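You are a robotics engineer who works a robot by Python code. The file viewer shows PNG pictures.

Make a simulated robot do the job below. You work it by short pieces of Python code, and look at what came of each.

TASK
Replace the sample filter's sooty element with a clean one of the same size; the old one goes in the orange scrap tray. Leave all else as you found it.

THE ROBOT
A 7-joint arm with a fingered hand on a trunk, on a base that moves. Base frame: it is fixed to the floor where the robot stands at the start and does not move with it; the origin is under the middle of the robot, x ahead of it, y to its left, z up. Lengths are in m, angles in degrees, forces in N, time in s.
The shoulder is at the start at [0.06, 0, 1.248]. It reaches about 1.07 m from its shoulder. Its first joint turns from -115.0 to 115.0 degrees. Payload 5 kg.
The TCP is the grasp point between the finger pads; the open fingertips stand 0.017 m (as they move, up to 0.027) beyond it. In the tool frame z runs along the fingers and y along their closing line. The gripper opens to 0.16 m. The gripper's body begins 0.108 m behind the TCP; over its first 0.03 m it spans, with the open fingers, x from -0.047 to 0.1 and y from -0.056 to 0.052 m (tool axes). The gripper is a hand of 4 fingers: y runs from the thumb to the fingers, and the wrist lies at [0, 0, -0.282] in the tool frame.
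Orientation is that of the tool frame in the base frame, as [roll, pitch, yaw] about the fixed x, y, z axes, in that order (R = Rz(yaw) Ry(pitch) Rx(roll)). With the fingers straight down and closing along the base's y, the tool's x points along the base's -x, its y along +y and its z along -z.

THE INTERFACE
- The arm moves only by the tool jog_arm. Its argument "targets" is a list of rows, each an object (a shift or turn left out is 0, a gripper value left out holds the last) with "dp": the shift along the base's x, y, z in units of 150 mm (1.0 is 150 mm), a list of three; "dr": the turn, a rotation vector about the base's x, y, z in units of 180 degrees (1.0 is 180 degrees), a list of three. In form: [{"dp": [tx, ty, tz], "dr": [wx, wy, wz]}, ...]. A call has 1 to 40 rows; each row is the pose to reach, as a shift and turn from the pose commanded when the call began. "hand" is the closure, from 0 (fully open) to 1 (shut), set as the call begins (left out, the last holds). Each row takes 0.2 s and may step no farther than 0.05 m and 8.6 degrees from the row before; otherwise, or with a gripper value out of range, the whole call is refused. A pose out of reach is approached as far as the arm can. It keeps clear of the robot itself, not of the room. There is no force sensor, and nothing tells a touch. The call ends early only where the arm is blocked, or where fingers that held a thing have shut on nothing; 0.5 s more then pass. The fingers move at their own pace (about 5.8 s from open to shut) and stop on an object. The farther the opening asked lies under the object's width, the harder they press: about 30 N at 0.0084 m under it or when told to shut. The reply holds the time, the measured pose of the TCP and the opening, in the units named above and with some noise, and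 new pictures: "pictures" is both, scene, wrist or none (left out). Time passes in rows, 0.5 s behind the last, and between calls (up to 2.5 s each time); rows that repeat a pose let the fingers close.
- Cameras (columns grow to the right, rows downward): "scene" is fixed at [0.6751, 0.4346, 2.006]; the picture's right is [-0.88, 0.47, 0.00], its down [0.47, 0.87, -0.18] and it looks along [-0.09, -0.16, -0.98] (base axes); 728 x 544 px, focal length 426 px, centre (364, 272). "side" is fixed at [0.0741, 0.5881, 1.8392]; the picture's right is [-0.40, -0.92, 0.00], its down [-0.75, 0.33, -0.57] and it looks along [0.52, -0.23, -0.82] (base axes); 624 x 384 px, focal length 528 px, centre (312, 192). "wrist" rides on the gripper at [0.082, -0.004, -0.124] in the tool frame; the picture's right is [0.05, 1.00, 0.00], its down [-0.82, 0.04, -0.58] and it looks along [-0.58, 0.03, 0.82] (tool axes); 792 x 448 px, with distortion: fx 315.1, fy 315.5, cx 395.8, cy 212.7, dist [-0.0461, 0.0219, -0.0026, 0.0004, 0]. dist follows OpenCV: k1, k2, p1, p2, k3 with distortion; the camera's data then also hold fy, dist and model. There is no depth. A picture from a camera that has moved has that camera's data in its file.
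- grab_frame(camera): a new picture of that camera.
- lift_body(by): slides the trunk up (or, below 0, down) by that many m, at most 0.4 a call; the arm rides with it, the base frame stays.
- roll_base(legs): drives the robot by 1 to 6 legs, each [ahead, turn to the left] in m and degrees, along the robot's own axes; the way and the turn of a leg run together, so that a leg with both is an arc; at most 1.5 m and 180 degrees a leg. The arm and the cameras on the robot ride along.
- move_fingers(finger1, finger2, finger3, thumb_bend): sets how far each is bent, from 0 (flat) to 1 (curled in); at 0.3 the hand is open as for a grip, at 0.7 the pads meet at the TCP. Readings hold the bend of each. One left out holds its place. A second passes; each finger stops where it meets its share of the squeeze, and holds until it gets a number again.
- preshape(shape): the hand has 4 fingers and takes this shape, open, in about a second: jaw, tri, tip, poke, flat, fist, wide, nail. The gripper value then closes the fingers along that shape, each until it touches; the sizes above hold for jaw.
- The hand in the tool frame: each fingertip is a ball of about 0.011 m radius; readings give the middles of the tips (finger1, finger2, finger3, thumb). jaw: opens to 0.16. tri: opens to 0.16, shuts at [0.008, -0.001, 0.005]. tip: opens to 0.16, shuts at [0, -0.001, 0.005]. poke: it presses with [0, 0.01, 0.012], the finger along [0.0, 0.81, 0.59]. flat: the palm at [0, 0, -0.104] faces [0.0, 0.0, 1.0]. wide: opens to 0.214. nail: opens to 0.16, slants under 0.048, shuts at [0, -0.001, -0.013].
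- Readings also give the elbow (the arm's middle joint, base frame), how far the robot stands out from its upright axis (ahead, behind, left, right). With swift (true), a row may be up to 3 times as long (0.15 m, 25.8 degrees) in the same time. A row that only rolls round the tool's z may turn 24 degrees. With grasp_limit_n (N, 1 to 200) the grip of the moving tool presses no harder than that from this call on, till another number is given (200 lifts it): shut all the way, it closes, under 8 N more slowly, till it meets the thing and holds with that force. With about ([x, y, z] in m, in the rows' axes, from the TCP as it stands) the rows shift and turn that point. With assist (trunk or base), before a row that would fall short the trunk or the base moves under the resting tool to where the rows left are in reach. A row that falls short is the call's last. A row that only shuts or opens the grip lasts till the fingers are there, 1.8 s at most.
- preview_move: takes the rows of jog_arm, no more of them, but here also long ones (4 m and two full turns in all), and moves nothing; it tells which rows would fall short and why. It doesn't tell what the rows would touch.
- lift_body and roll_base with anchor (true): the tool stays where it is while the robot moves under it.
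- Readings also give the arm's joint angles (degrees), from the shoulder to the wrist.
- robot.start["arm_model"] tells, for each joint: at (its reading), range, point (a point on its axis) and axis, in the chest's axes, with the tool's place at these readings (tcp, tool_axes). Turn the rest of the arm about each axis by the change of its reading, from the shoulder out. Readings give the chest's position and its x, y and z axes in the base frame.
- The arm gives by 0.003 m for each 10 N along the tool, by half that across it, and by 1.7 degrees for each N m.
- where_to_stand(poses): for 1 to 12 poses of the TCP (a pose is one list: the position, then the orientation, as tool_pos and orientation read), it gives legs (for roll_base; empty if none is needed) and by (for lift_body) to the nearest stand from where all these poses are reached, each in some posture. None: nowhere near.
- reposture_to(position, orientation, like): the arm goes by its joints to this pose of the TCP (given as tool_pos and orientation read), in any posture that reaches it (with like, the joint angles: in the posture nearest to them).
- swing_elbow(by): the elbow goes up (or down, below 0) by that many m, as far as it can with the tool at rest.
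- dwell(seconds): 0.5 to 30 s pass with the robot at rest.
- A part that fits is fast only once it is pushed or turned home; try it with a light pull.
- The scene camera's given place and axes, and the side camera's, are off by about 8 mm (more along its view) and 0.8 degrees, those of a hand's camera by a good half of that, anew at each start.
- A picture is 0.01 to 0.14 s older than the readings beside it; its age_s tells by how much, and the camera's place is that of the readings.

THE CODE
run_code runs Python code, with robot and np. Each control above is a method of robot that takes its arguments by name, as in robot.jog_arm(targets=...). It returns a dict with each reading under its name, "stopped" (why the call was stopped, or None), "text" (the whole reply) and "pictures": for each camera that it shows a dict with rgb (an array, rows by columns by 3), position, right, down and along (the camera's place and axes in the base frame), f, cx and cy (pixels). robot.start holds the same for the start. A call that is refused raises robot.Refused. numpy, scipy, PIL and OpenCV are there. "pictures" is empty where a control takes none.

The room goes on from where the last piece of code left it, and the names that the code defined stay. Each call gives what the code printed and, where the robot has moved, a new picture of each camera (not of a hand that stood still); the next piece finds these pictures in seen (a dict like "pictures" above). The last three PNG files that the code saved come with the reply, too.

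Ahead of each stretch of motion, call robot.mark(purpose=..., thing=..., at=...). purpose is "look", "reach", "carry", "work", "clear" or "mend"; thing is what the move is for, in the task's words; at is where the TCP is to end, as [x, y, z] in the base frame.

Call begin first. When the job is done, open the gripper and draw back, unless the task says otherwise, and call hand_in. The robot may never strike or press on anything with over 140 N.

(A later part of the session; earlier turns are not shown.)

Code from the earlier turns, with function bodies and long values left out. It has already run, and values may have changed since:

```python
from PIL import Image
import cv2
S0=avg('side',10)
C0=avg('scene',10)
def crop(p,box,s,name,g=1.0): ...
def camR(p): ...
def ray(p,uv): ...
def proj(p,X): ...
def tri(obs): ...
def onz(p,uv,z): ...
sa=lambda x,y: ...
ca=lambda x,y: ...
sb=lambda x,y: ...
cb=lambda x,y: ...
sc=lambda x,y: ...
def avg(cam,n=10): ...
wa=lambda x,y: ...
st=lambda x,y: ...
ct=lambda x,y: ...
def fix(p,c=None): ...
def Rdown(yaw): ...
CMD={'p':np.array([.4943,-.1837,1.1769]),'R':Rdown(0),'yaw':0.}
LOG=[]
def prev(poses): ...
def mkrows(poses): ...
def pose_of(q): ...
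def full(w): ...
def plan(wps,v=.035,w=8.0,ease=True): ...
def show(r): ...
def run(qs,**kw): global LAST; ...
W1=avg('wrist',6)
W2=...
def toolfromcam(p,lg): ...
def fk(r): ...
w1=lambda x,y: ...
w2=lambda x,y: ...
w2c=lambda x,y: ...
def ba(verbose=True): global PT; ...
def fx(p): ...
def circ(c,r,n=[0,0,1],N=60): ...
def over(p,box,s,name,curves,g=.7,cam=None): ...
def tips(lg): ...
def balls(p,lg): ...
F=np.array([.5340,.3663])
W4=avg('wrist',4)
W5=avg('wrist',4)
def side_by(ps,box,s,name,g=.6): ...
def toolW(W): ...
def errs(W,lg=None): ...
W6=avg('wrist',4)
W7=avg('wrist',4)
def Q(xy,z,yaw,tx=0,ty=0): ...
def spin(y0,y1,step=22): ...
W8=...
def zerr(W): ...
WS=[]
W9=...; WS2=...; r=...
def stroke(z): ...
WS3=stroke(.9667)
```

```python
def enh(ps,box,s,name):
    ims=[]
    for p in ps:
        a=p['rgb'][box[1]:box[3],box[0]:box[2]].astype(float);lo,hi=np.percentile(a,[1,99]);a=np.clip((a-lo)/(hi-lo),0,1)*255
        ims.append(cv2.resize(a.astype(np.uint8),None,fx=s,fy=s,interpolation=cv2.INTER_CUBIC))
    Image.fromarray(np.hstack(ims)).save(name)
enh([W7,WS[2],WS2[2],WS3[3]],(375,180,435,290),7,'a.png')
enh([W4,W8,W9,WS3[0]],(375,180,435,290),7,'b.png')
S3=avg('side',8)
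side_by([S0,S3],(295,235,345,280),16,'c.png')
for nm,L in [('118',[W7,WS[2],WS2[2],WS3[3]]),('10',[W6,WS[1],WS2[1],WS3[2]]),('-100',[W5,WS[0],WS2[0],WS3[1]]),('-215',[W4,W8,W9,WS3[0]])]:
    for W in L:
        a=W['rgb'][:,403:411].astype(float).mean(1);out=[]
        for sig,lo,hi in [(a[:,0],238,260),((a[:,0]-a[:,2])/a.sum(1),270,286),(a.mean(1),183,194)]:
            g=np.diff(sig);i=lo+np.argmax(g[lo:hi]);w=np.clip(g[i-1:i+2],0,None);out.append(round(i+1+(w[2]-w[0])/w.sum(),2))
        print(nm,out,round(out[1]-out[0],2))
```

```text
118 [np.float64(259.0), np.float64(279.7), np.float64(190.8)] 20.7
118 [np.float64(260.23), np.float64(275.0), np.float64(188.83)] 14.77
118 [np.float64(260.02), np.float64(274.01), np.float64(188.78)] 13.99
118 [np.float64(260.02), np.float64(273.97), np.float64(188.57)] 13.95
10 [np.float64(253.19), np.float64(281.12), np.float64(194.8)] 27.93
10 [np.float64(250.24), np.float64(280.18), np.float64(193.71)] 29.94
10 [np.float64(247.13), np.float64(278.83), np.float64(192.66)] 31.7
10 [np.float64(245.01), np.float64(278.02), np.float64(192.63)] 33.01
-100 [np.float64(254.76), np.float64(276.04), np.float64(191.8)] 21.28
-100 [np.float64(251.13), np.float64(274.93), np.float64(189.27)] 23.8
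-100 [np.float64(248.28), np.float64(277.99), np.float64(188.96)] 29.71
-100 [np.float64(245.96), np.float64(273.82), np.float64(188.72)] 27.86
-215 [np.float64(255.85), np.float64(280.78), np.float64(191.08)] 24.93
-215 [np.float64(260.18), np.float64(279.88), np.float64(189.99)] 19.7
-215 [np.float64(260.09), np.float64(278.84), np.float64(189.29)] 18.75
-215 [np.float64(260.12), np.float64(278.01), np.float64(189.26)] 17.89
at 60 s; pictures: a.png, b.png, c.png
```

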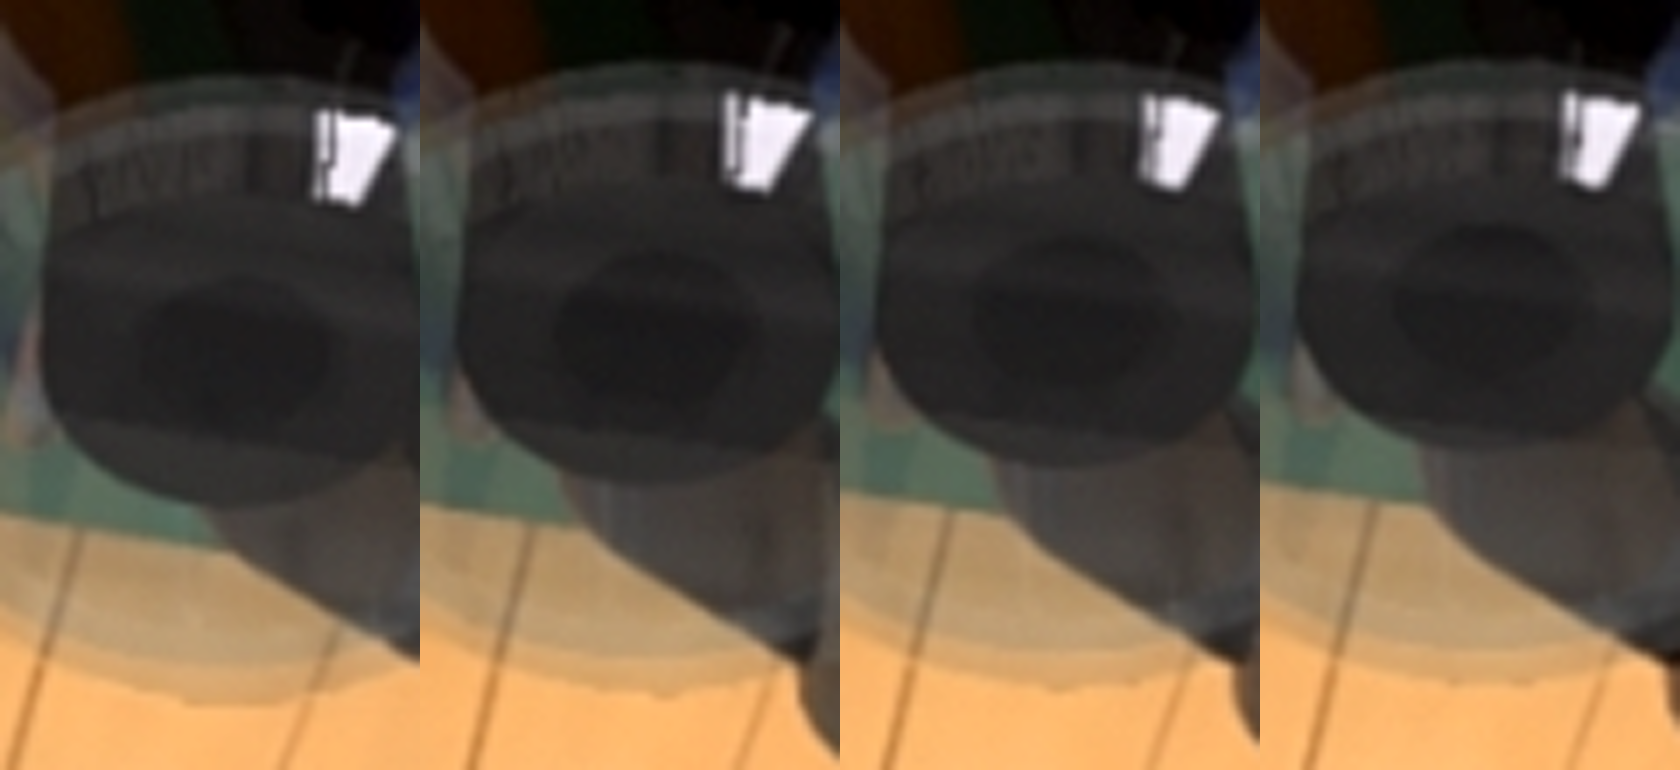

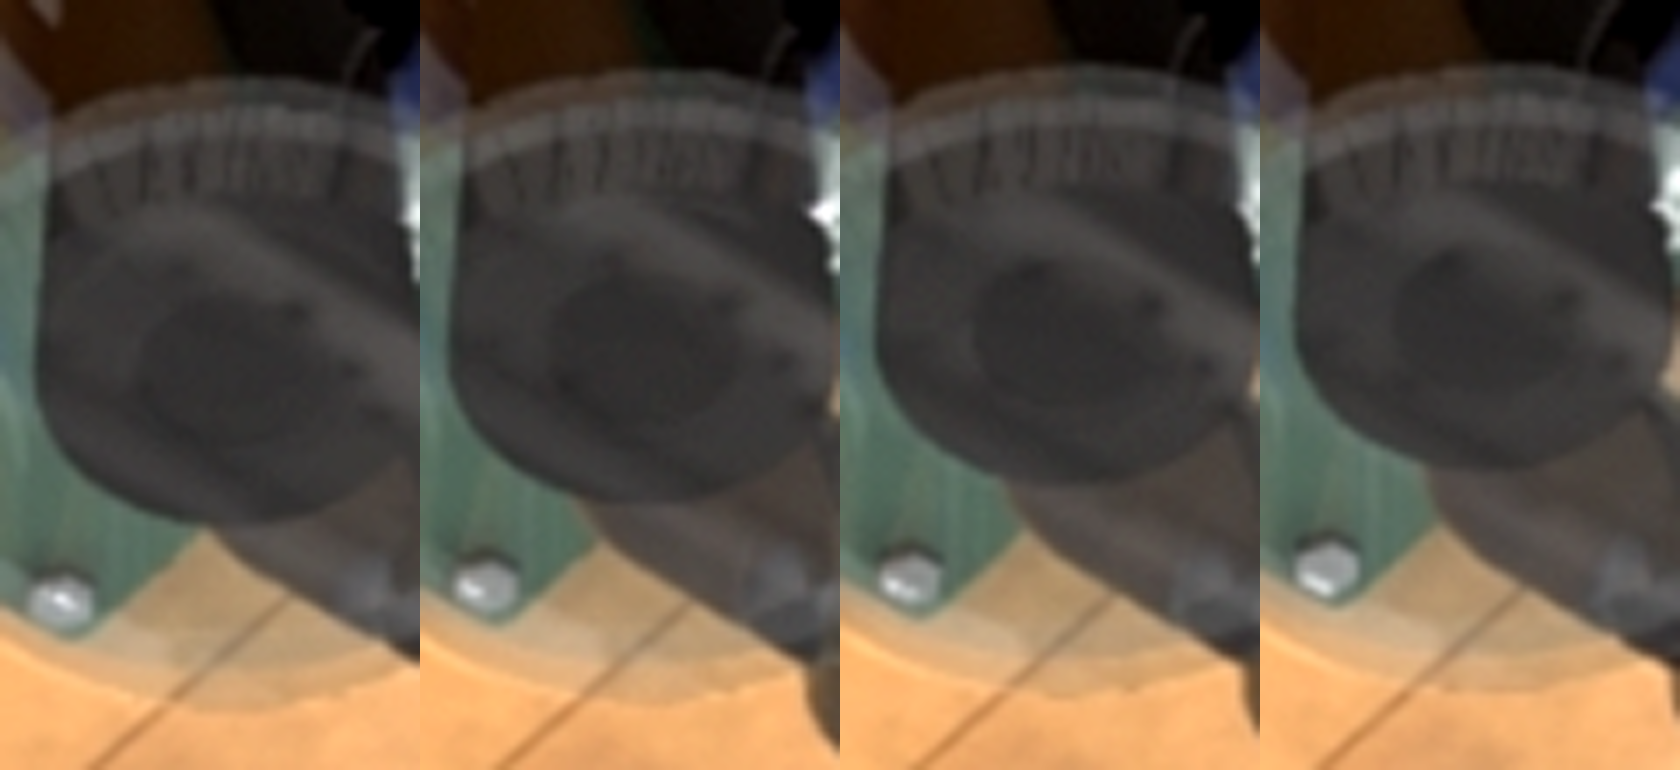

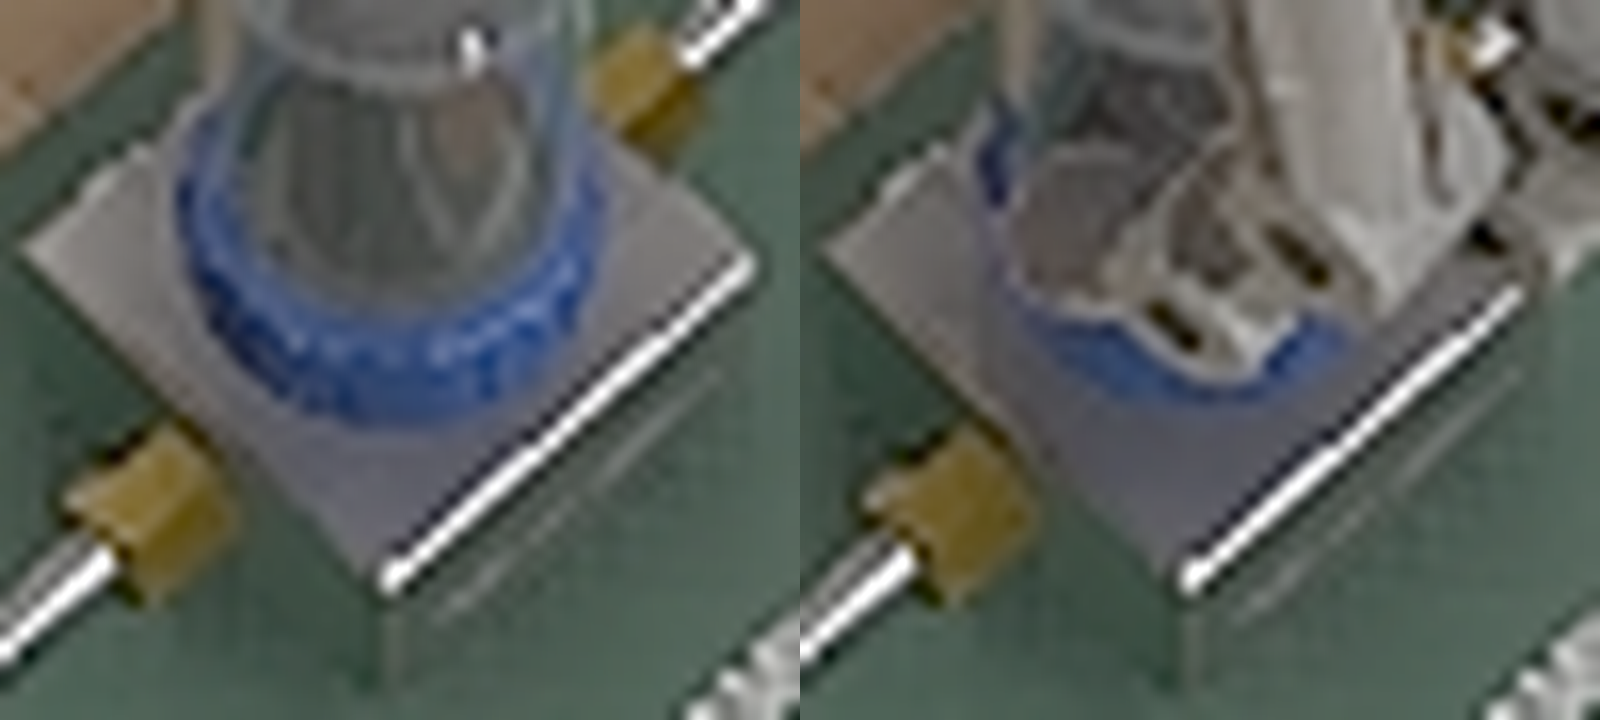

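```python
WS4=stroke(.9678)
```

```text
4 rows; cmd [  0.534    0.3663   0.9678 118.       0.       0.    ]
{'stopped': None, 'time': 61.3, 'tool_pos': [0.534, 0.3673, 0.9686], 'orientation': [-179.9, 0.2, -62.1], 'opening': 0.0729, 'bend': [0.52, 0.51, 0.53, 0.52], 'joint angles': [-14.8, 48.4, 32.5, 92.0, -47.3, 57.3, -163.2], 'chest position': [0.0009, 0.0017, 1.2494]}
tips [[0.0304, 0.0478, 0.0064], [-0.0005, 0.0493, 0.0061], [-0.0303, 0.045, 0.0056], [-0.0004, -0.0494, 0.0044]]
err mm [0.  1.  0.8] deg [ 0.22  0.01 -0.1 ]
16 rows; cmd [   0.534     0.3663    0.9678 -215.        0.        0.    ]
{'stopped': None, 'time': 64.9, 'tool_pos': [0.534, 0.3666, 0.9684], 'orientation': [-179.7, 0.1, -35.3], 'opening': 0.0678, 'bend': [0.53, 0.53, 0.53, 0.53], 'joint angles': [-67.4, 52.2, -43.1, 92.2, 26.0, 62.1, 117.2], 'chest position': [0.0001, 0.0001, 1.248]}
tips [[0.0297, 0.0437, 0.0061], [0.0005, 0.0441, 0.0062], [-0.0298, 0.0448, 0.0061], [0.0005, -0.047, 0.004]]
err mm [0.  0.3 0.6] deg [ 0.3  -0.09 -0.3 ]
1 rows; cmd [   0.534     0.3663    0.9678 -215.        0.        0.    ]
{'stopped': None, 'time': 68.7, 'tool_pos': [0.5353, 0.3664, 0.9672], 'orientation': [-179.9, 0.0, -34.7], 'opening': 0.0277, 'bend': [0.71, 0.6, 0.71, 0.6], 'joint angles': [-67.3, 52.3, -43.0, 92.1, 25.8, 62.1, 116.9], 'chest position': [0.0004, 0.0005, 1.248]}
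tips [[0.0299, 0.0072, 0.0046], [0.0, 0.0309, 0.0063], [-0.0303, 0.0077, 0.0062], [0.0003, -0.0325, 0.0035]]
err mm [ 1.3  0.1 -0.6] deg [ 0.08 -0.06  0.3 ]
cam [ 0.3 -1.   0.8] [ 0.06 -0.04  0.24] fk [ 0.   0.1 -0.9] [0.06 0.   0.11] read [ 1.3  0.1 -0.6]
8 rows; cmd [   0.534     0.3663    0.9709 -100.        0.        0.    ]
{'stopped': None, 'time': 70.8, 'tool_pos': [0.5338, 0.3666, 0.971], 'orientation': [-180.0, -0.1, 80.2], 'opening': 0.0268, 'bend': [0.72, 0.6, 0.71, 0.6], 'joint angles': [-47.5, 43.9, -13.7, 92.2, -0.6, 53.1, 23.9], 'chest position': [0.0003, 0.0005, 1.2481]}
tips [[0.0299, 0.0072, 0.0046], [0.0, 0.0309, 0.0063], [-0.0303, 0.0077, 0.0062], [0.0003, -0.0309, 0.0032]]
err mm [-0.2  0.3  0.1] deg [ 0.1  -0.02  0.2 ]
cam [0.6 0.1 1. ] [0.09 0.09 0.19] fk [-0.5 -1.  -0.7] [0.03 0.08 0.11] read [-0.2  0.3  0.1]
zerr 0.09790332156237962
at 71 s; pictures: scene, wrist, side, a.png
```

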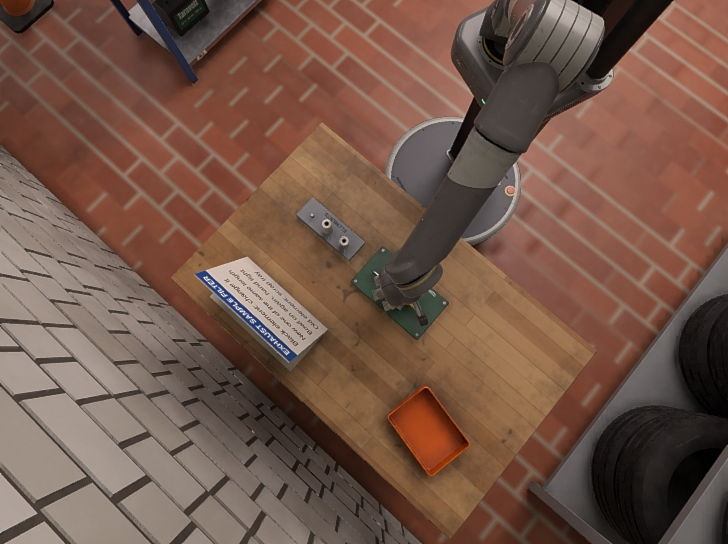

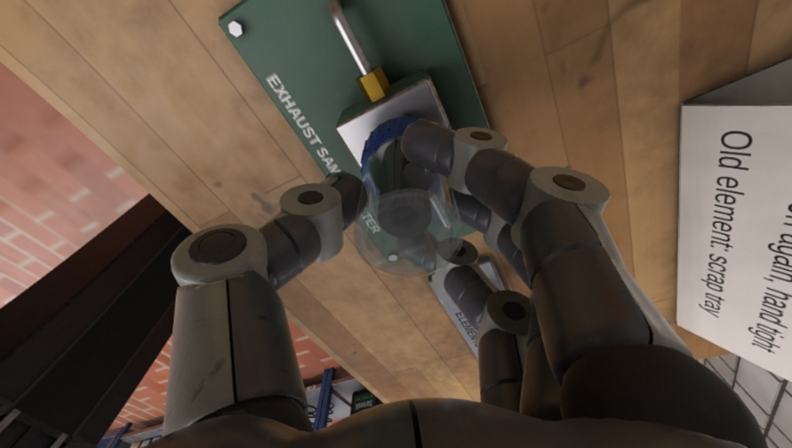

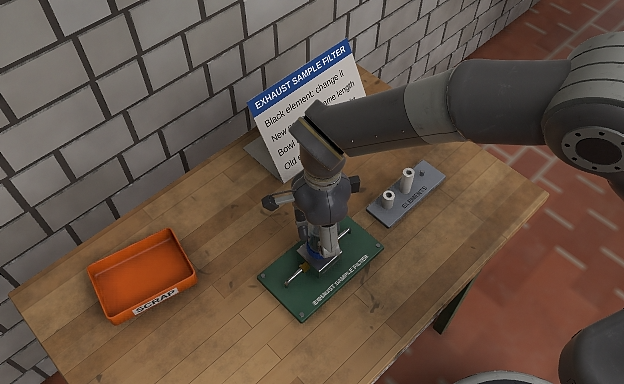

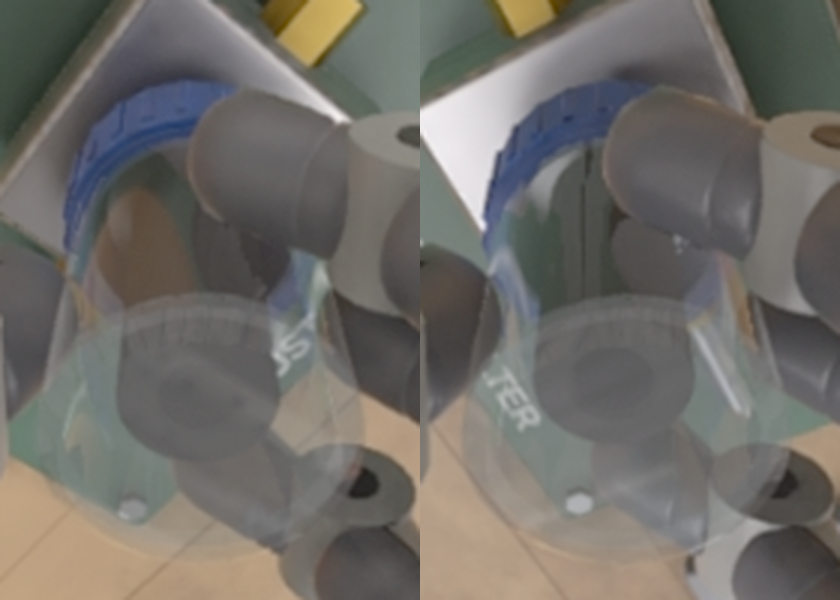

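```python
def warp(p,xs,ys,z):
    X,Y=np.meshgrid(xs,ys);uv=proj(fx(p),np.c_[X.ravel(),Y.ravel(),np.full(X.size,z)]).astype(np.float32)-.5
    g=p['rgb'].astype(np.float32).mean(2)
    return cv2.remap(g,uv[:,0].reshape(X.shape),uv[:,1].reshape(X.shape),cv2.INTER_LINEAR)
def tabz(a,b,x0,x1,y0,y1):
    xs=np.arange(x0,x1,.001);ys=np.arange(y0,y1,.001);best=[]
    for z in np.arange(.855,.876,.0005):
        A,B=[cv2.GaussianBlur(w,(0,0),1.2)-cv2.GaussianBlur(w,(0,0),6) for w in (warp(a,xs,ys,z),warp(b,xs,ys,z))]
        best.append((np.corrcoef(A.ravel(),B.ravel())[0,1],z))
    return max(best)
print(tabz(S0,C0,.36,.52,.51,.66),tabz(S0,C0,.36,.43,.25,.40),tabz(S0,C0,.64,.72,.2,.5),tabz(S0,W2,.38,.43,.33,.41),tabz(S0,W2,.51,.58,.51,.58),tabz(S0,W1,.64,.72,.17,.28))
B=np.array([.435,.53])
robot.mark(purpose='carry',thing='filter bowl',at=[*B,.923])
qs=plan([[*F,1.0,-100],[*F,1.05,-100],[F[0]-.006,F[1]+.01,1.066,-99],[.475,.465,1.045,-78],[*B,.975,-60],[*B,.934,-60]],v=.022)
print(np.array(qs))
```

```text
(np.float64(0.330774675787627), np.float64(0.8584999999999996)) (np.float64(0.9096081232046435), np.float64(0.8599999999999994)) (np.float64(0.9717457365797718), np.float64(0.8594999999999995)) (np.float64(0.8583447123950189), np.float64(0.8609999999999993)) (np.float64(0.9686080180982927), np.float64(0.8604999999999994)) (np.float64(0.9745983178360742), np.float64(0.8604999999999994))
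[[   0.534     0.3663    0.9814 -100.        0.        0.    ]
 [   0.534     0.3663    1.0023 -100.        0.        0.    ]
 [   0.534     0.3663    1.0232 -100.        0.        0.    ]
 [   0.534     0.3663    1.044  -100.        0.        0.    ]
 [   0.5306    0.3719    1.0631  -99.472     0.        0.    ]
 [   0.5204    0.389     1.0651  -96.9099    0.        0.    ]
 [   0.5098    0.4068    1.0622  -93.0098    0.        0.    ]
 [   0.4993    0.4244    1.0582  -88.649     0.        0.    ]
 [   0.4889    0.4418    1.0533  -84.1024    0.        0.    ]
 [   0.4786    0.459     1.0474  -79.5605    0.        0.    ]
 [   0.4685    0.4756    1.0397  -75.2064    0.        0.    ]
 [   0.459     0.4912    1.0297  -70.9497    0.        0.    ]
 [   0.45      0.5058    1.0177  -66.8923    0.        0.    ]
 [   0.442     0.5187    1.0035  -63.2337    0.        0.    ]
 [   0.4361    0.5282    0.9859  -60.5243    0.        0.    ]
 [   0.435     0.53      0.9653  -60.        0.        0.    ]
 [   0.435     0.53      0.9444  -60.        0.        0.    ]
 [   0.435     0.53      0.934   -60.        0.        0.    ]]
at 71 s; pictures: none, as the robot has not moved
```

```python
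qs=plan([[*F,1.0,-100],[*F,1.05,-100],[F[0]-.006,F[1]+.01,1.066,-99],[.475,.465,1.045,-78],[*B,.975,-60],[*B,.926,-60]],v=.022)+[Q(B,.921,-60),Q(B,.918,-60),Q(B,.9165,-60)]
r=run(qs)
WB=avg('wrist',4);errs(WB);S4=avg('side',10);C4=avg('scene',6)
crop(S4,(180,190,380,360),6,'a.png',.7)
side_by([WS4[1],WB],(340,90,480,290),4,'b.png',.6)
```

```text
21 rows; cmd [  0.435    0.53     0.9165 -60.       0.       0.    ]
{'stopped': None, 'time': 75.4, 'tool_pos': [0.4347, 0.5286, 0.9212], 'orientation': [179.7, -0.2, 119.9], 'opening': 0.0206, 'bend': [0.73, 0.57, 0.74, 0.62], 'joint angles': [-57.4, 53.9, -4.3, 79.7, -9.4, 54.0, 7.3], 'chest position': [0.0, -0.0003, 1.2489]}
tips [[0.0299, 0.0024, 0.0039], [-0.0004, 0.0366, 0.007], [-0.0301, -0.0034, 0.0034], [-0.0004, -0.0253, 0.0021]]
err mm [-0.3 -1.4  4.7] deg [ 0.32 -0.16 -0.1 ]
cam [ 0.5 -0.6  4.6] [ 0.26 -0.16 -0.  ] fk [ 0.9 -0.7  5.7] [ 0.3  -0.14 -0.1 ] read [-0.3 -1.4  4.7]
at 75 s; pictures: scene, wrist, side, a.png, b.png
```

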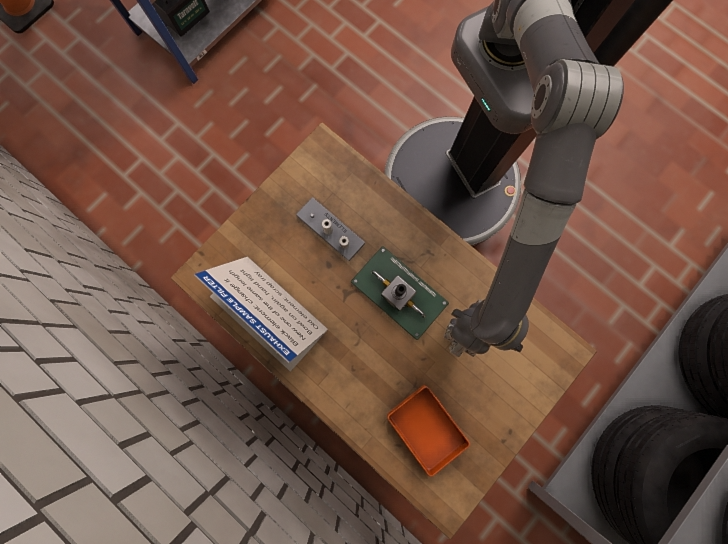

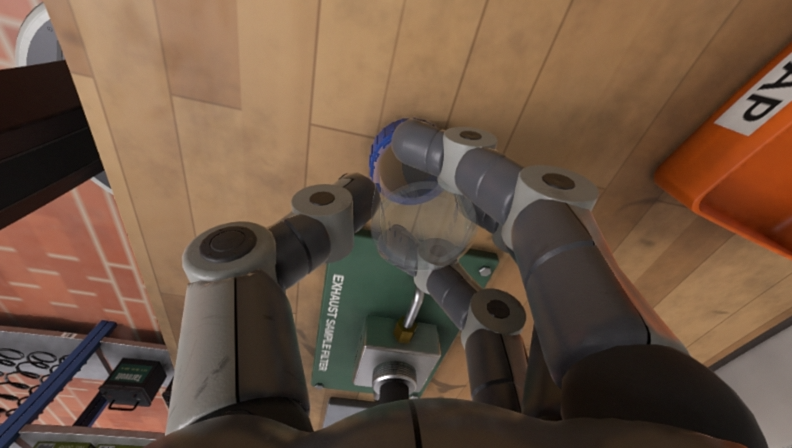

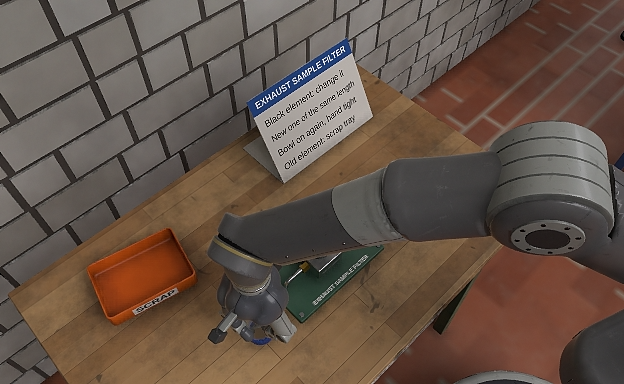

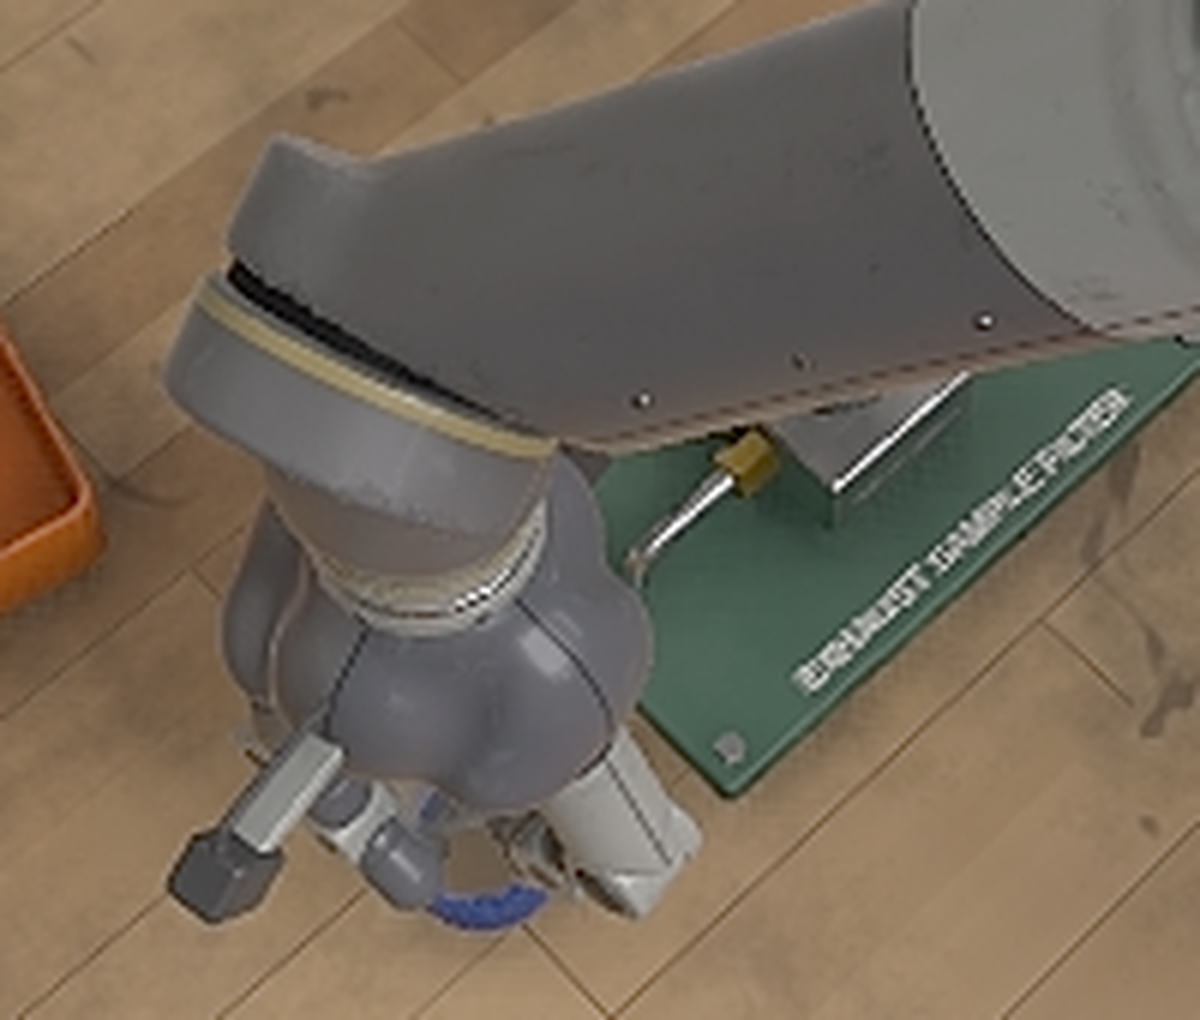

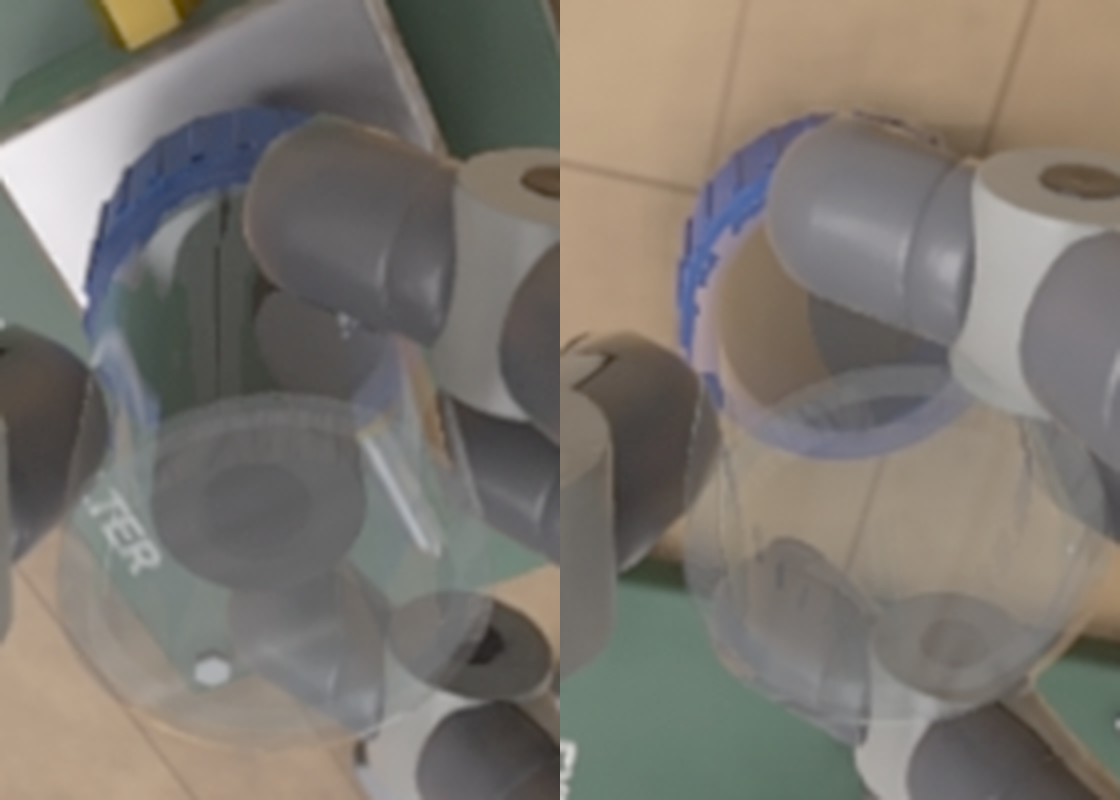

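```python
robot.mark(purpose='clear',thing='filter bowl',at=[*B,1.0])
r=run([Q(B,.9195,-60)]+[Q(B,.921,-60)]*4,hand=.5)
if min(t[1] for t in r['fingertips'][:3])>.03:
    robot.mark(purpose='reach',thing='sooty element',at=[*F,.975])
    r=run(plan([[*B,.975,-60],[.445,.515,1.015,-52],[.50,.42,1.04,-25],[*F,1.03,-10]],v=.03))
W10=avg('wrist',6);errs(W10);S5=avg('side',10);C5=avg('scene',6)
crop(S5,(230,190,370,360),7,'a.png',.7);crop(W10,(300,30,500,230),6,'b.png',.6)
```

```text
5 rows; cmd [  0.435   0.53    0.921 -60.      0.      0.   ]
{'stopped': None, 'time': 76.9, 'tool_pos': [0.4342, 0.529, 0.9207], 'orientation': [180.0, 0.0, 120.1], 'opening': 0.0935, 'bend': [0.44, 0.26, 0.46, 0.49], 'joint angles': [-57.5, 53.9, -4.4, 79.6, -9.5, 54.4, 7.2], 'chest position': [0.0007, 0.0017, 1.2479]}
tips [[0.0301, 0.0637, 0.0032], [0.0002, 0.0958, -0.0025], [-0.0298, 0.0592, 0.0036], [0.0001, -0.0526, 0.0035]]
err mm [-0.8 -1.  -0.3] deg [ 0.  -0.   0.1]
11 rows; cmd [  0.534    0.3663   1.03   -10.       0.       0.    ]
{'stopped': None, 'time': 79.6, 'tool_pos': [0.5356, 0.3659, 1.0297], 'orientation': [179.9, -0.1, 170.1], 'opening': 0.0802, 'bend': [0.5, 0.5, 0.5, 0.5], 'joint angles': [-33.1, 38.2, 6.1, 91.1, -20.6, 59.5, -55.2], 'chest position': [0.0009, 0.0015, 1.2479]}
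tips [[0.0307, 0.0512, 0.0051], [-0.0004, 0.0516, 0.0057], [-0.03, 0.051, 0.0056], [0.0001, -0.0526, 0.0035]]
err mm [ 1.6 -0.4 -0.3] deg [0.12 0.08 0.1 ]
cam [ 0.4  1.  -0.1] [0.08 0.02 0.07] fk [ 2.   0.9 -1.3] [0.15 0.07 0.09] read [ 1.6 -0.4 -0.3]
at 80 s; pictures: scene, wrist, side, a.png, b.png
```

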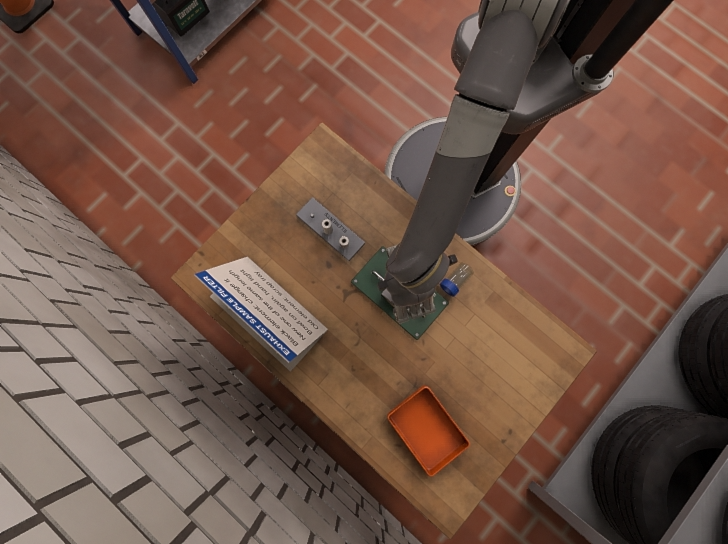

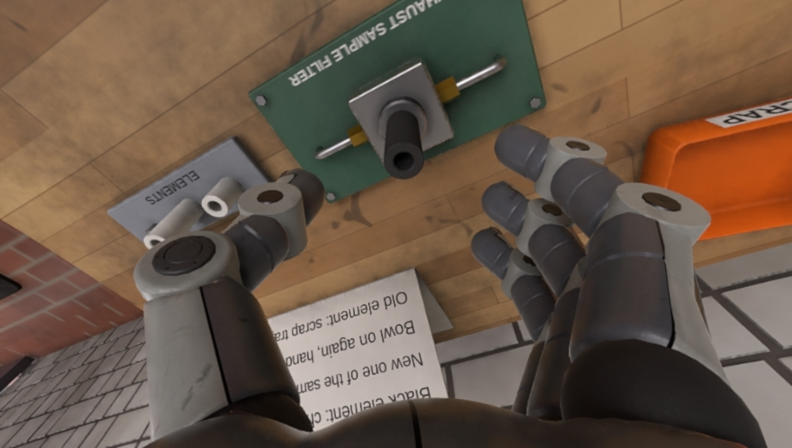

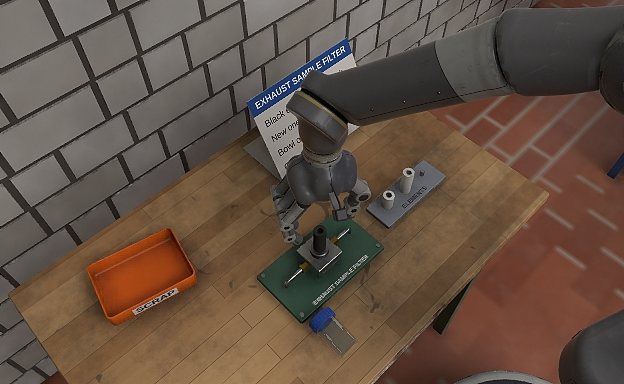

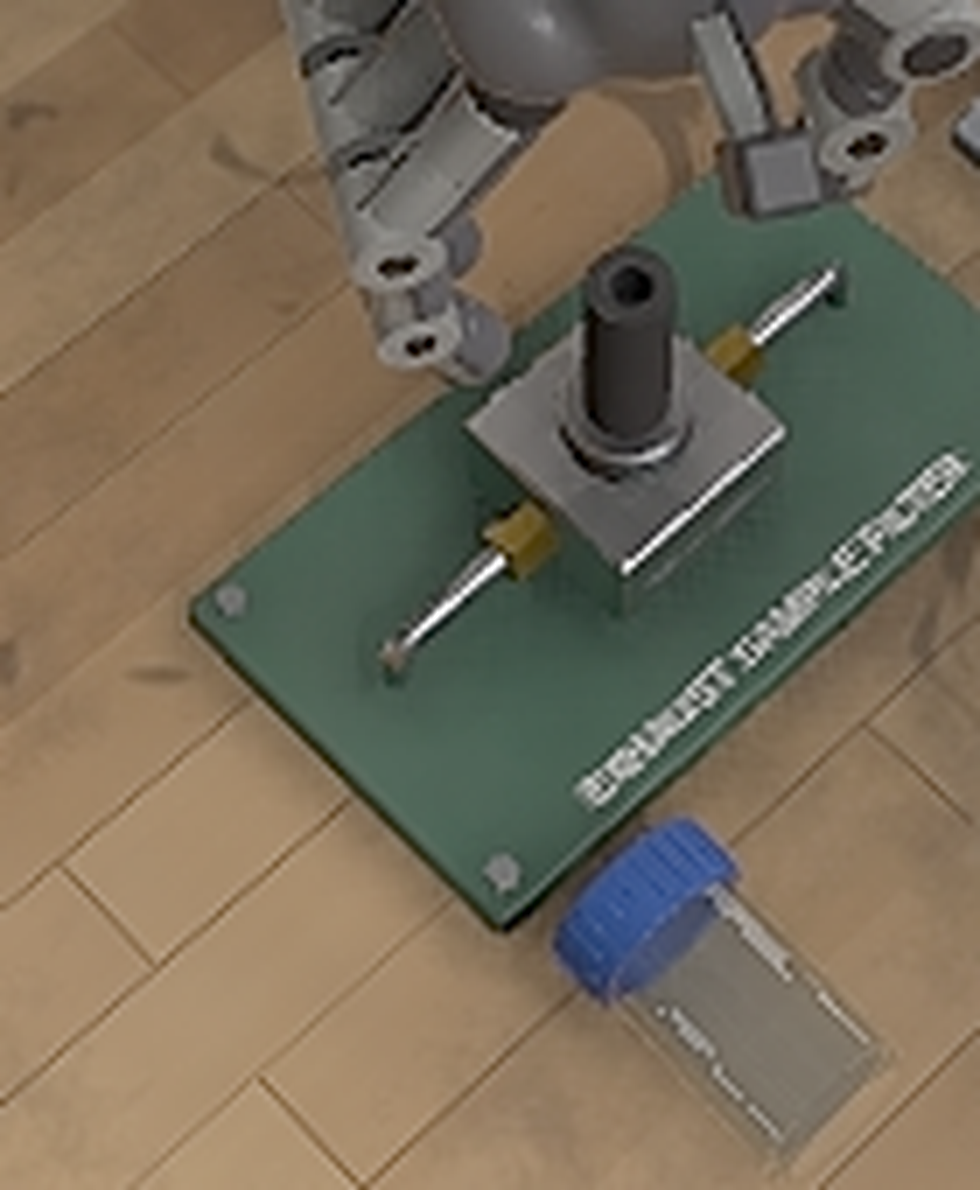

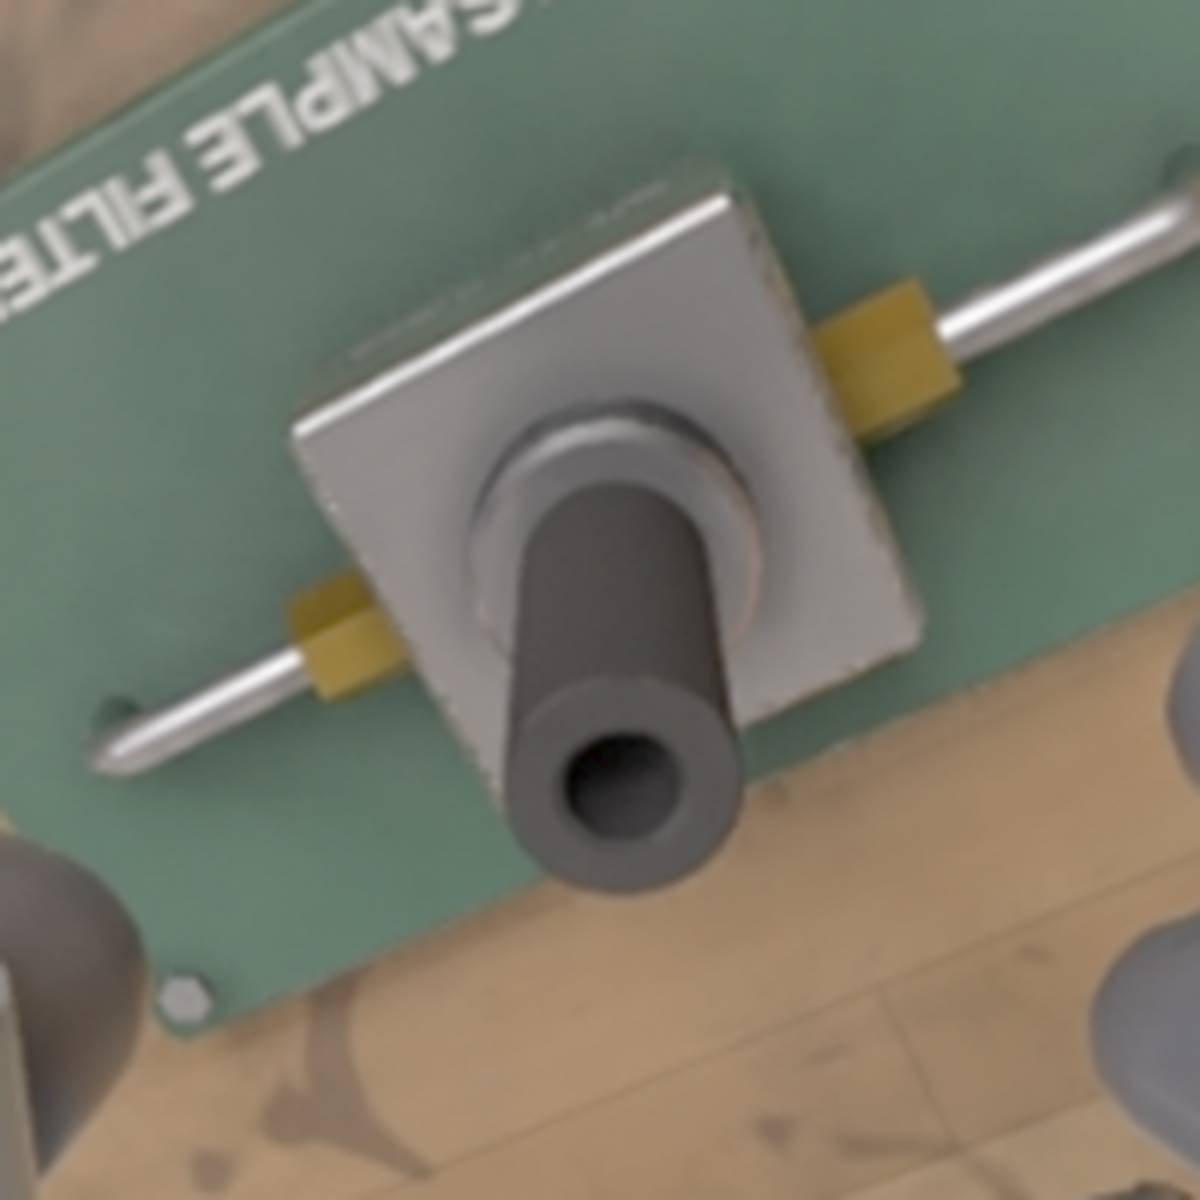

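```python
S6=avg('side',10);C6=avg('scene',10)
side_by([S5,S6],(290,290,380,384),8,'a.png',.7)
side_by([C5,C6],(425,235,505,315),10,'b.png',.7)
over(W10,(340,60,470,190),8,'c.png',[circ([*F,.9838],.0125),circ([*F,.9198],.0125),circ([*F,.9198],.02),circ([*F,.905],.02)])
print(np.abs(S5['rgb'][290:370,290:380].astype(int)-S6['rgb'][290:370,290:380]).max())
print(LOG[-2][1]['text'])
```

```text
2
time: 76.9
tool_pos: [0.4342, 0.529, 0.9207]
orientation: [180.0, 0.0, 120.1]
opening: 0.0935
shape: jaw
bend: [0.44, 0.26, 0.46, 0.49]
fingertips: [[0.0301, 0.0637, 0.0032], [0.0002, 0.0958, -0.0025], [-0.0298, 0.0592, 0.0036], [0.0001, -0.0526, 0.0035]]
joint angles: [-57.5, 53.9, -4.4, 79.6, -9.5, 54.4, 7.2]
elbow: [0.2428, 0.2838, 1.4443]
joints allow a turn about the tool's z of: [220.0, -200.0]
trunk travel left (down, up): [-0.857, 0.133]
robot x, y, heading: [-0.0021, -0.0001, -0.1]
stands out: [0.538, 0.302, 0.624, 0.345]
chest position: [0.0007, 0.0017, 1.2479]
chest axes: [[1.0, 0.0, -0.0001], [0.0, 1.0, -0.0004], [0.0001, 0.0004, 1.0]]
at 80 s; pictures: a.png, b.png, c.png
```

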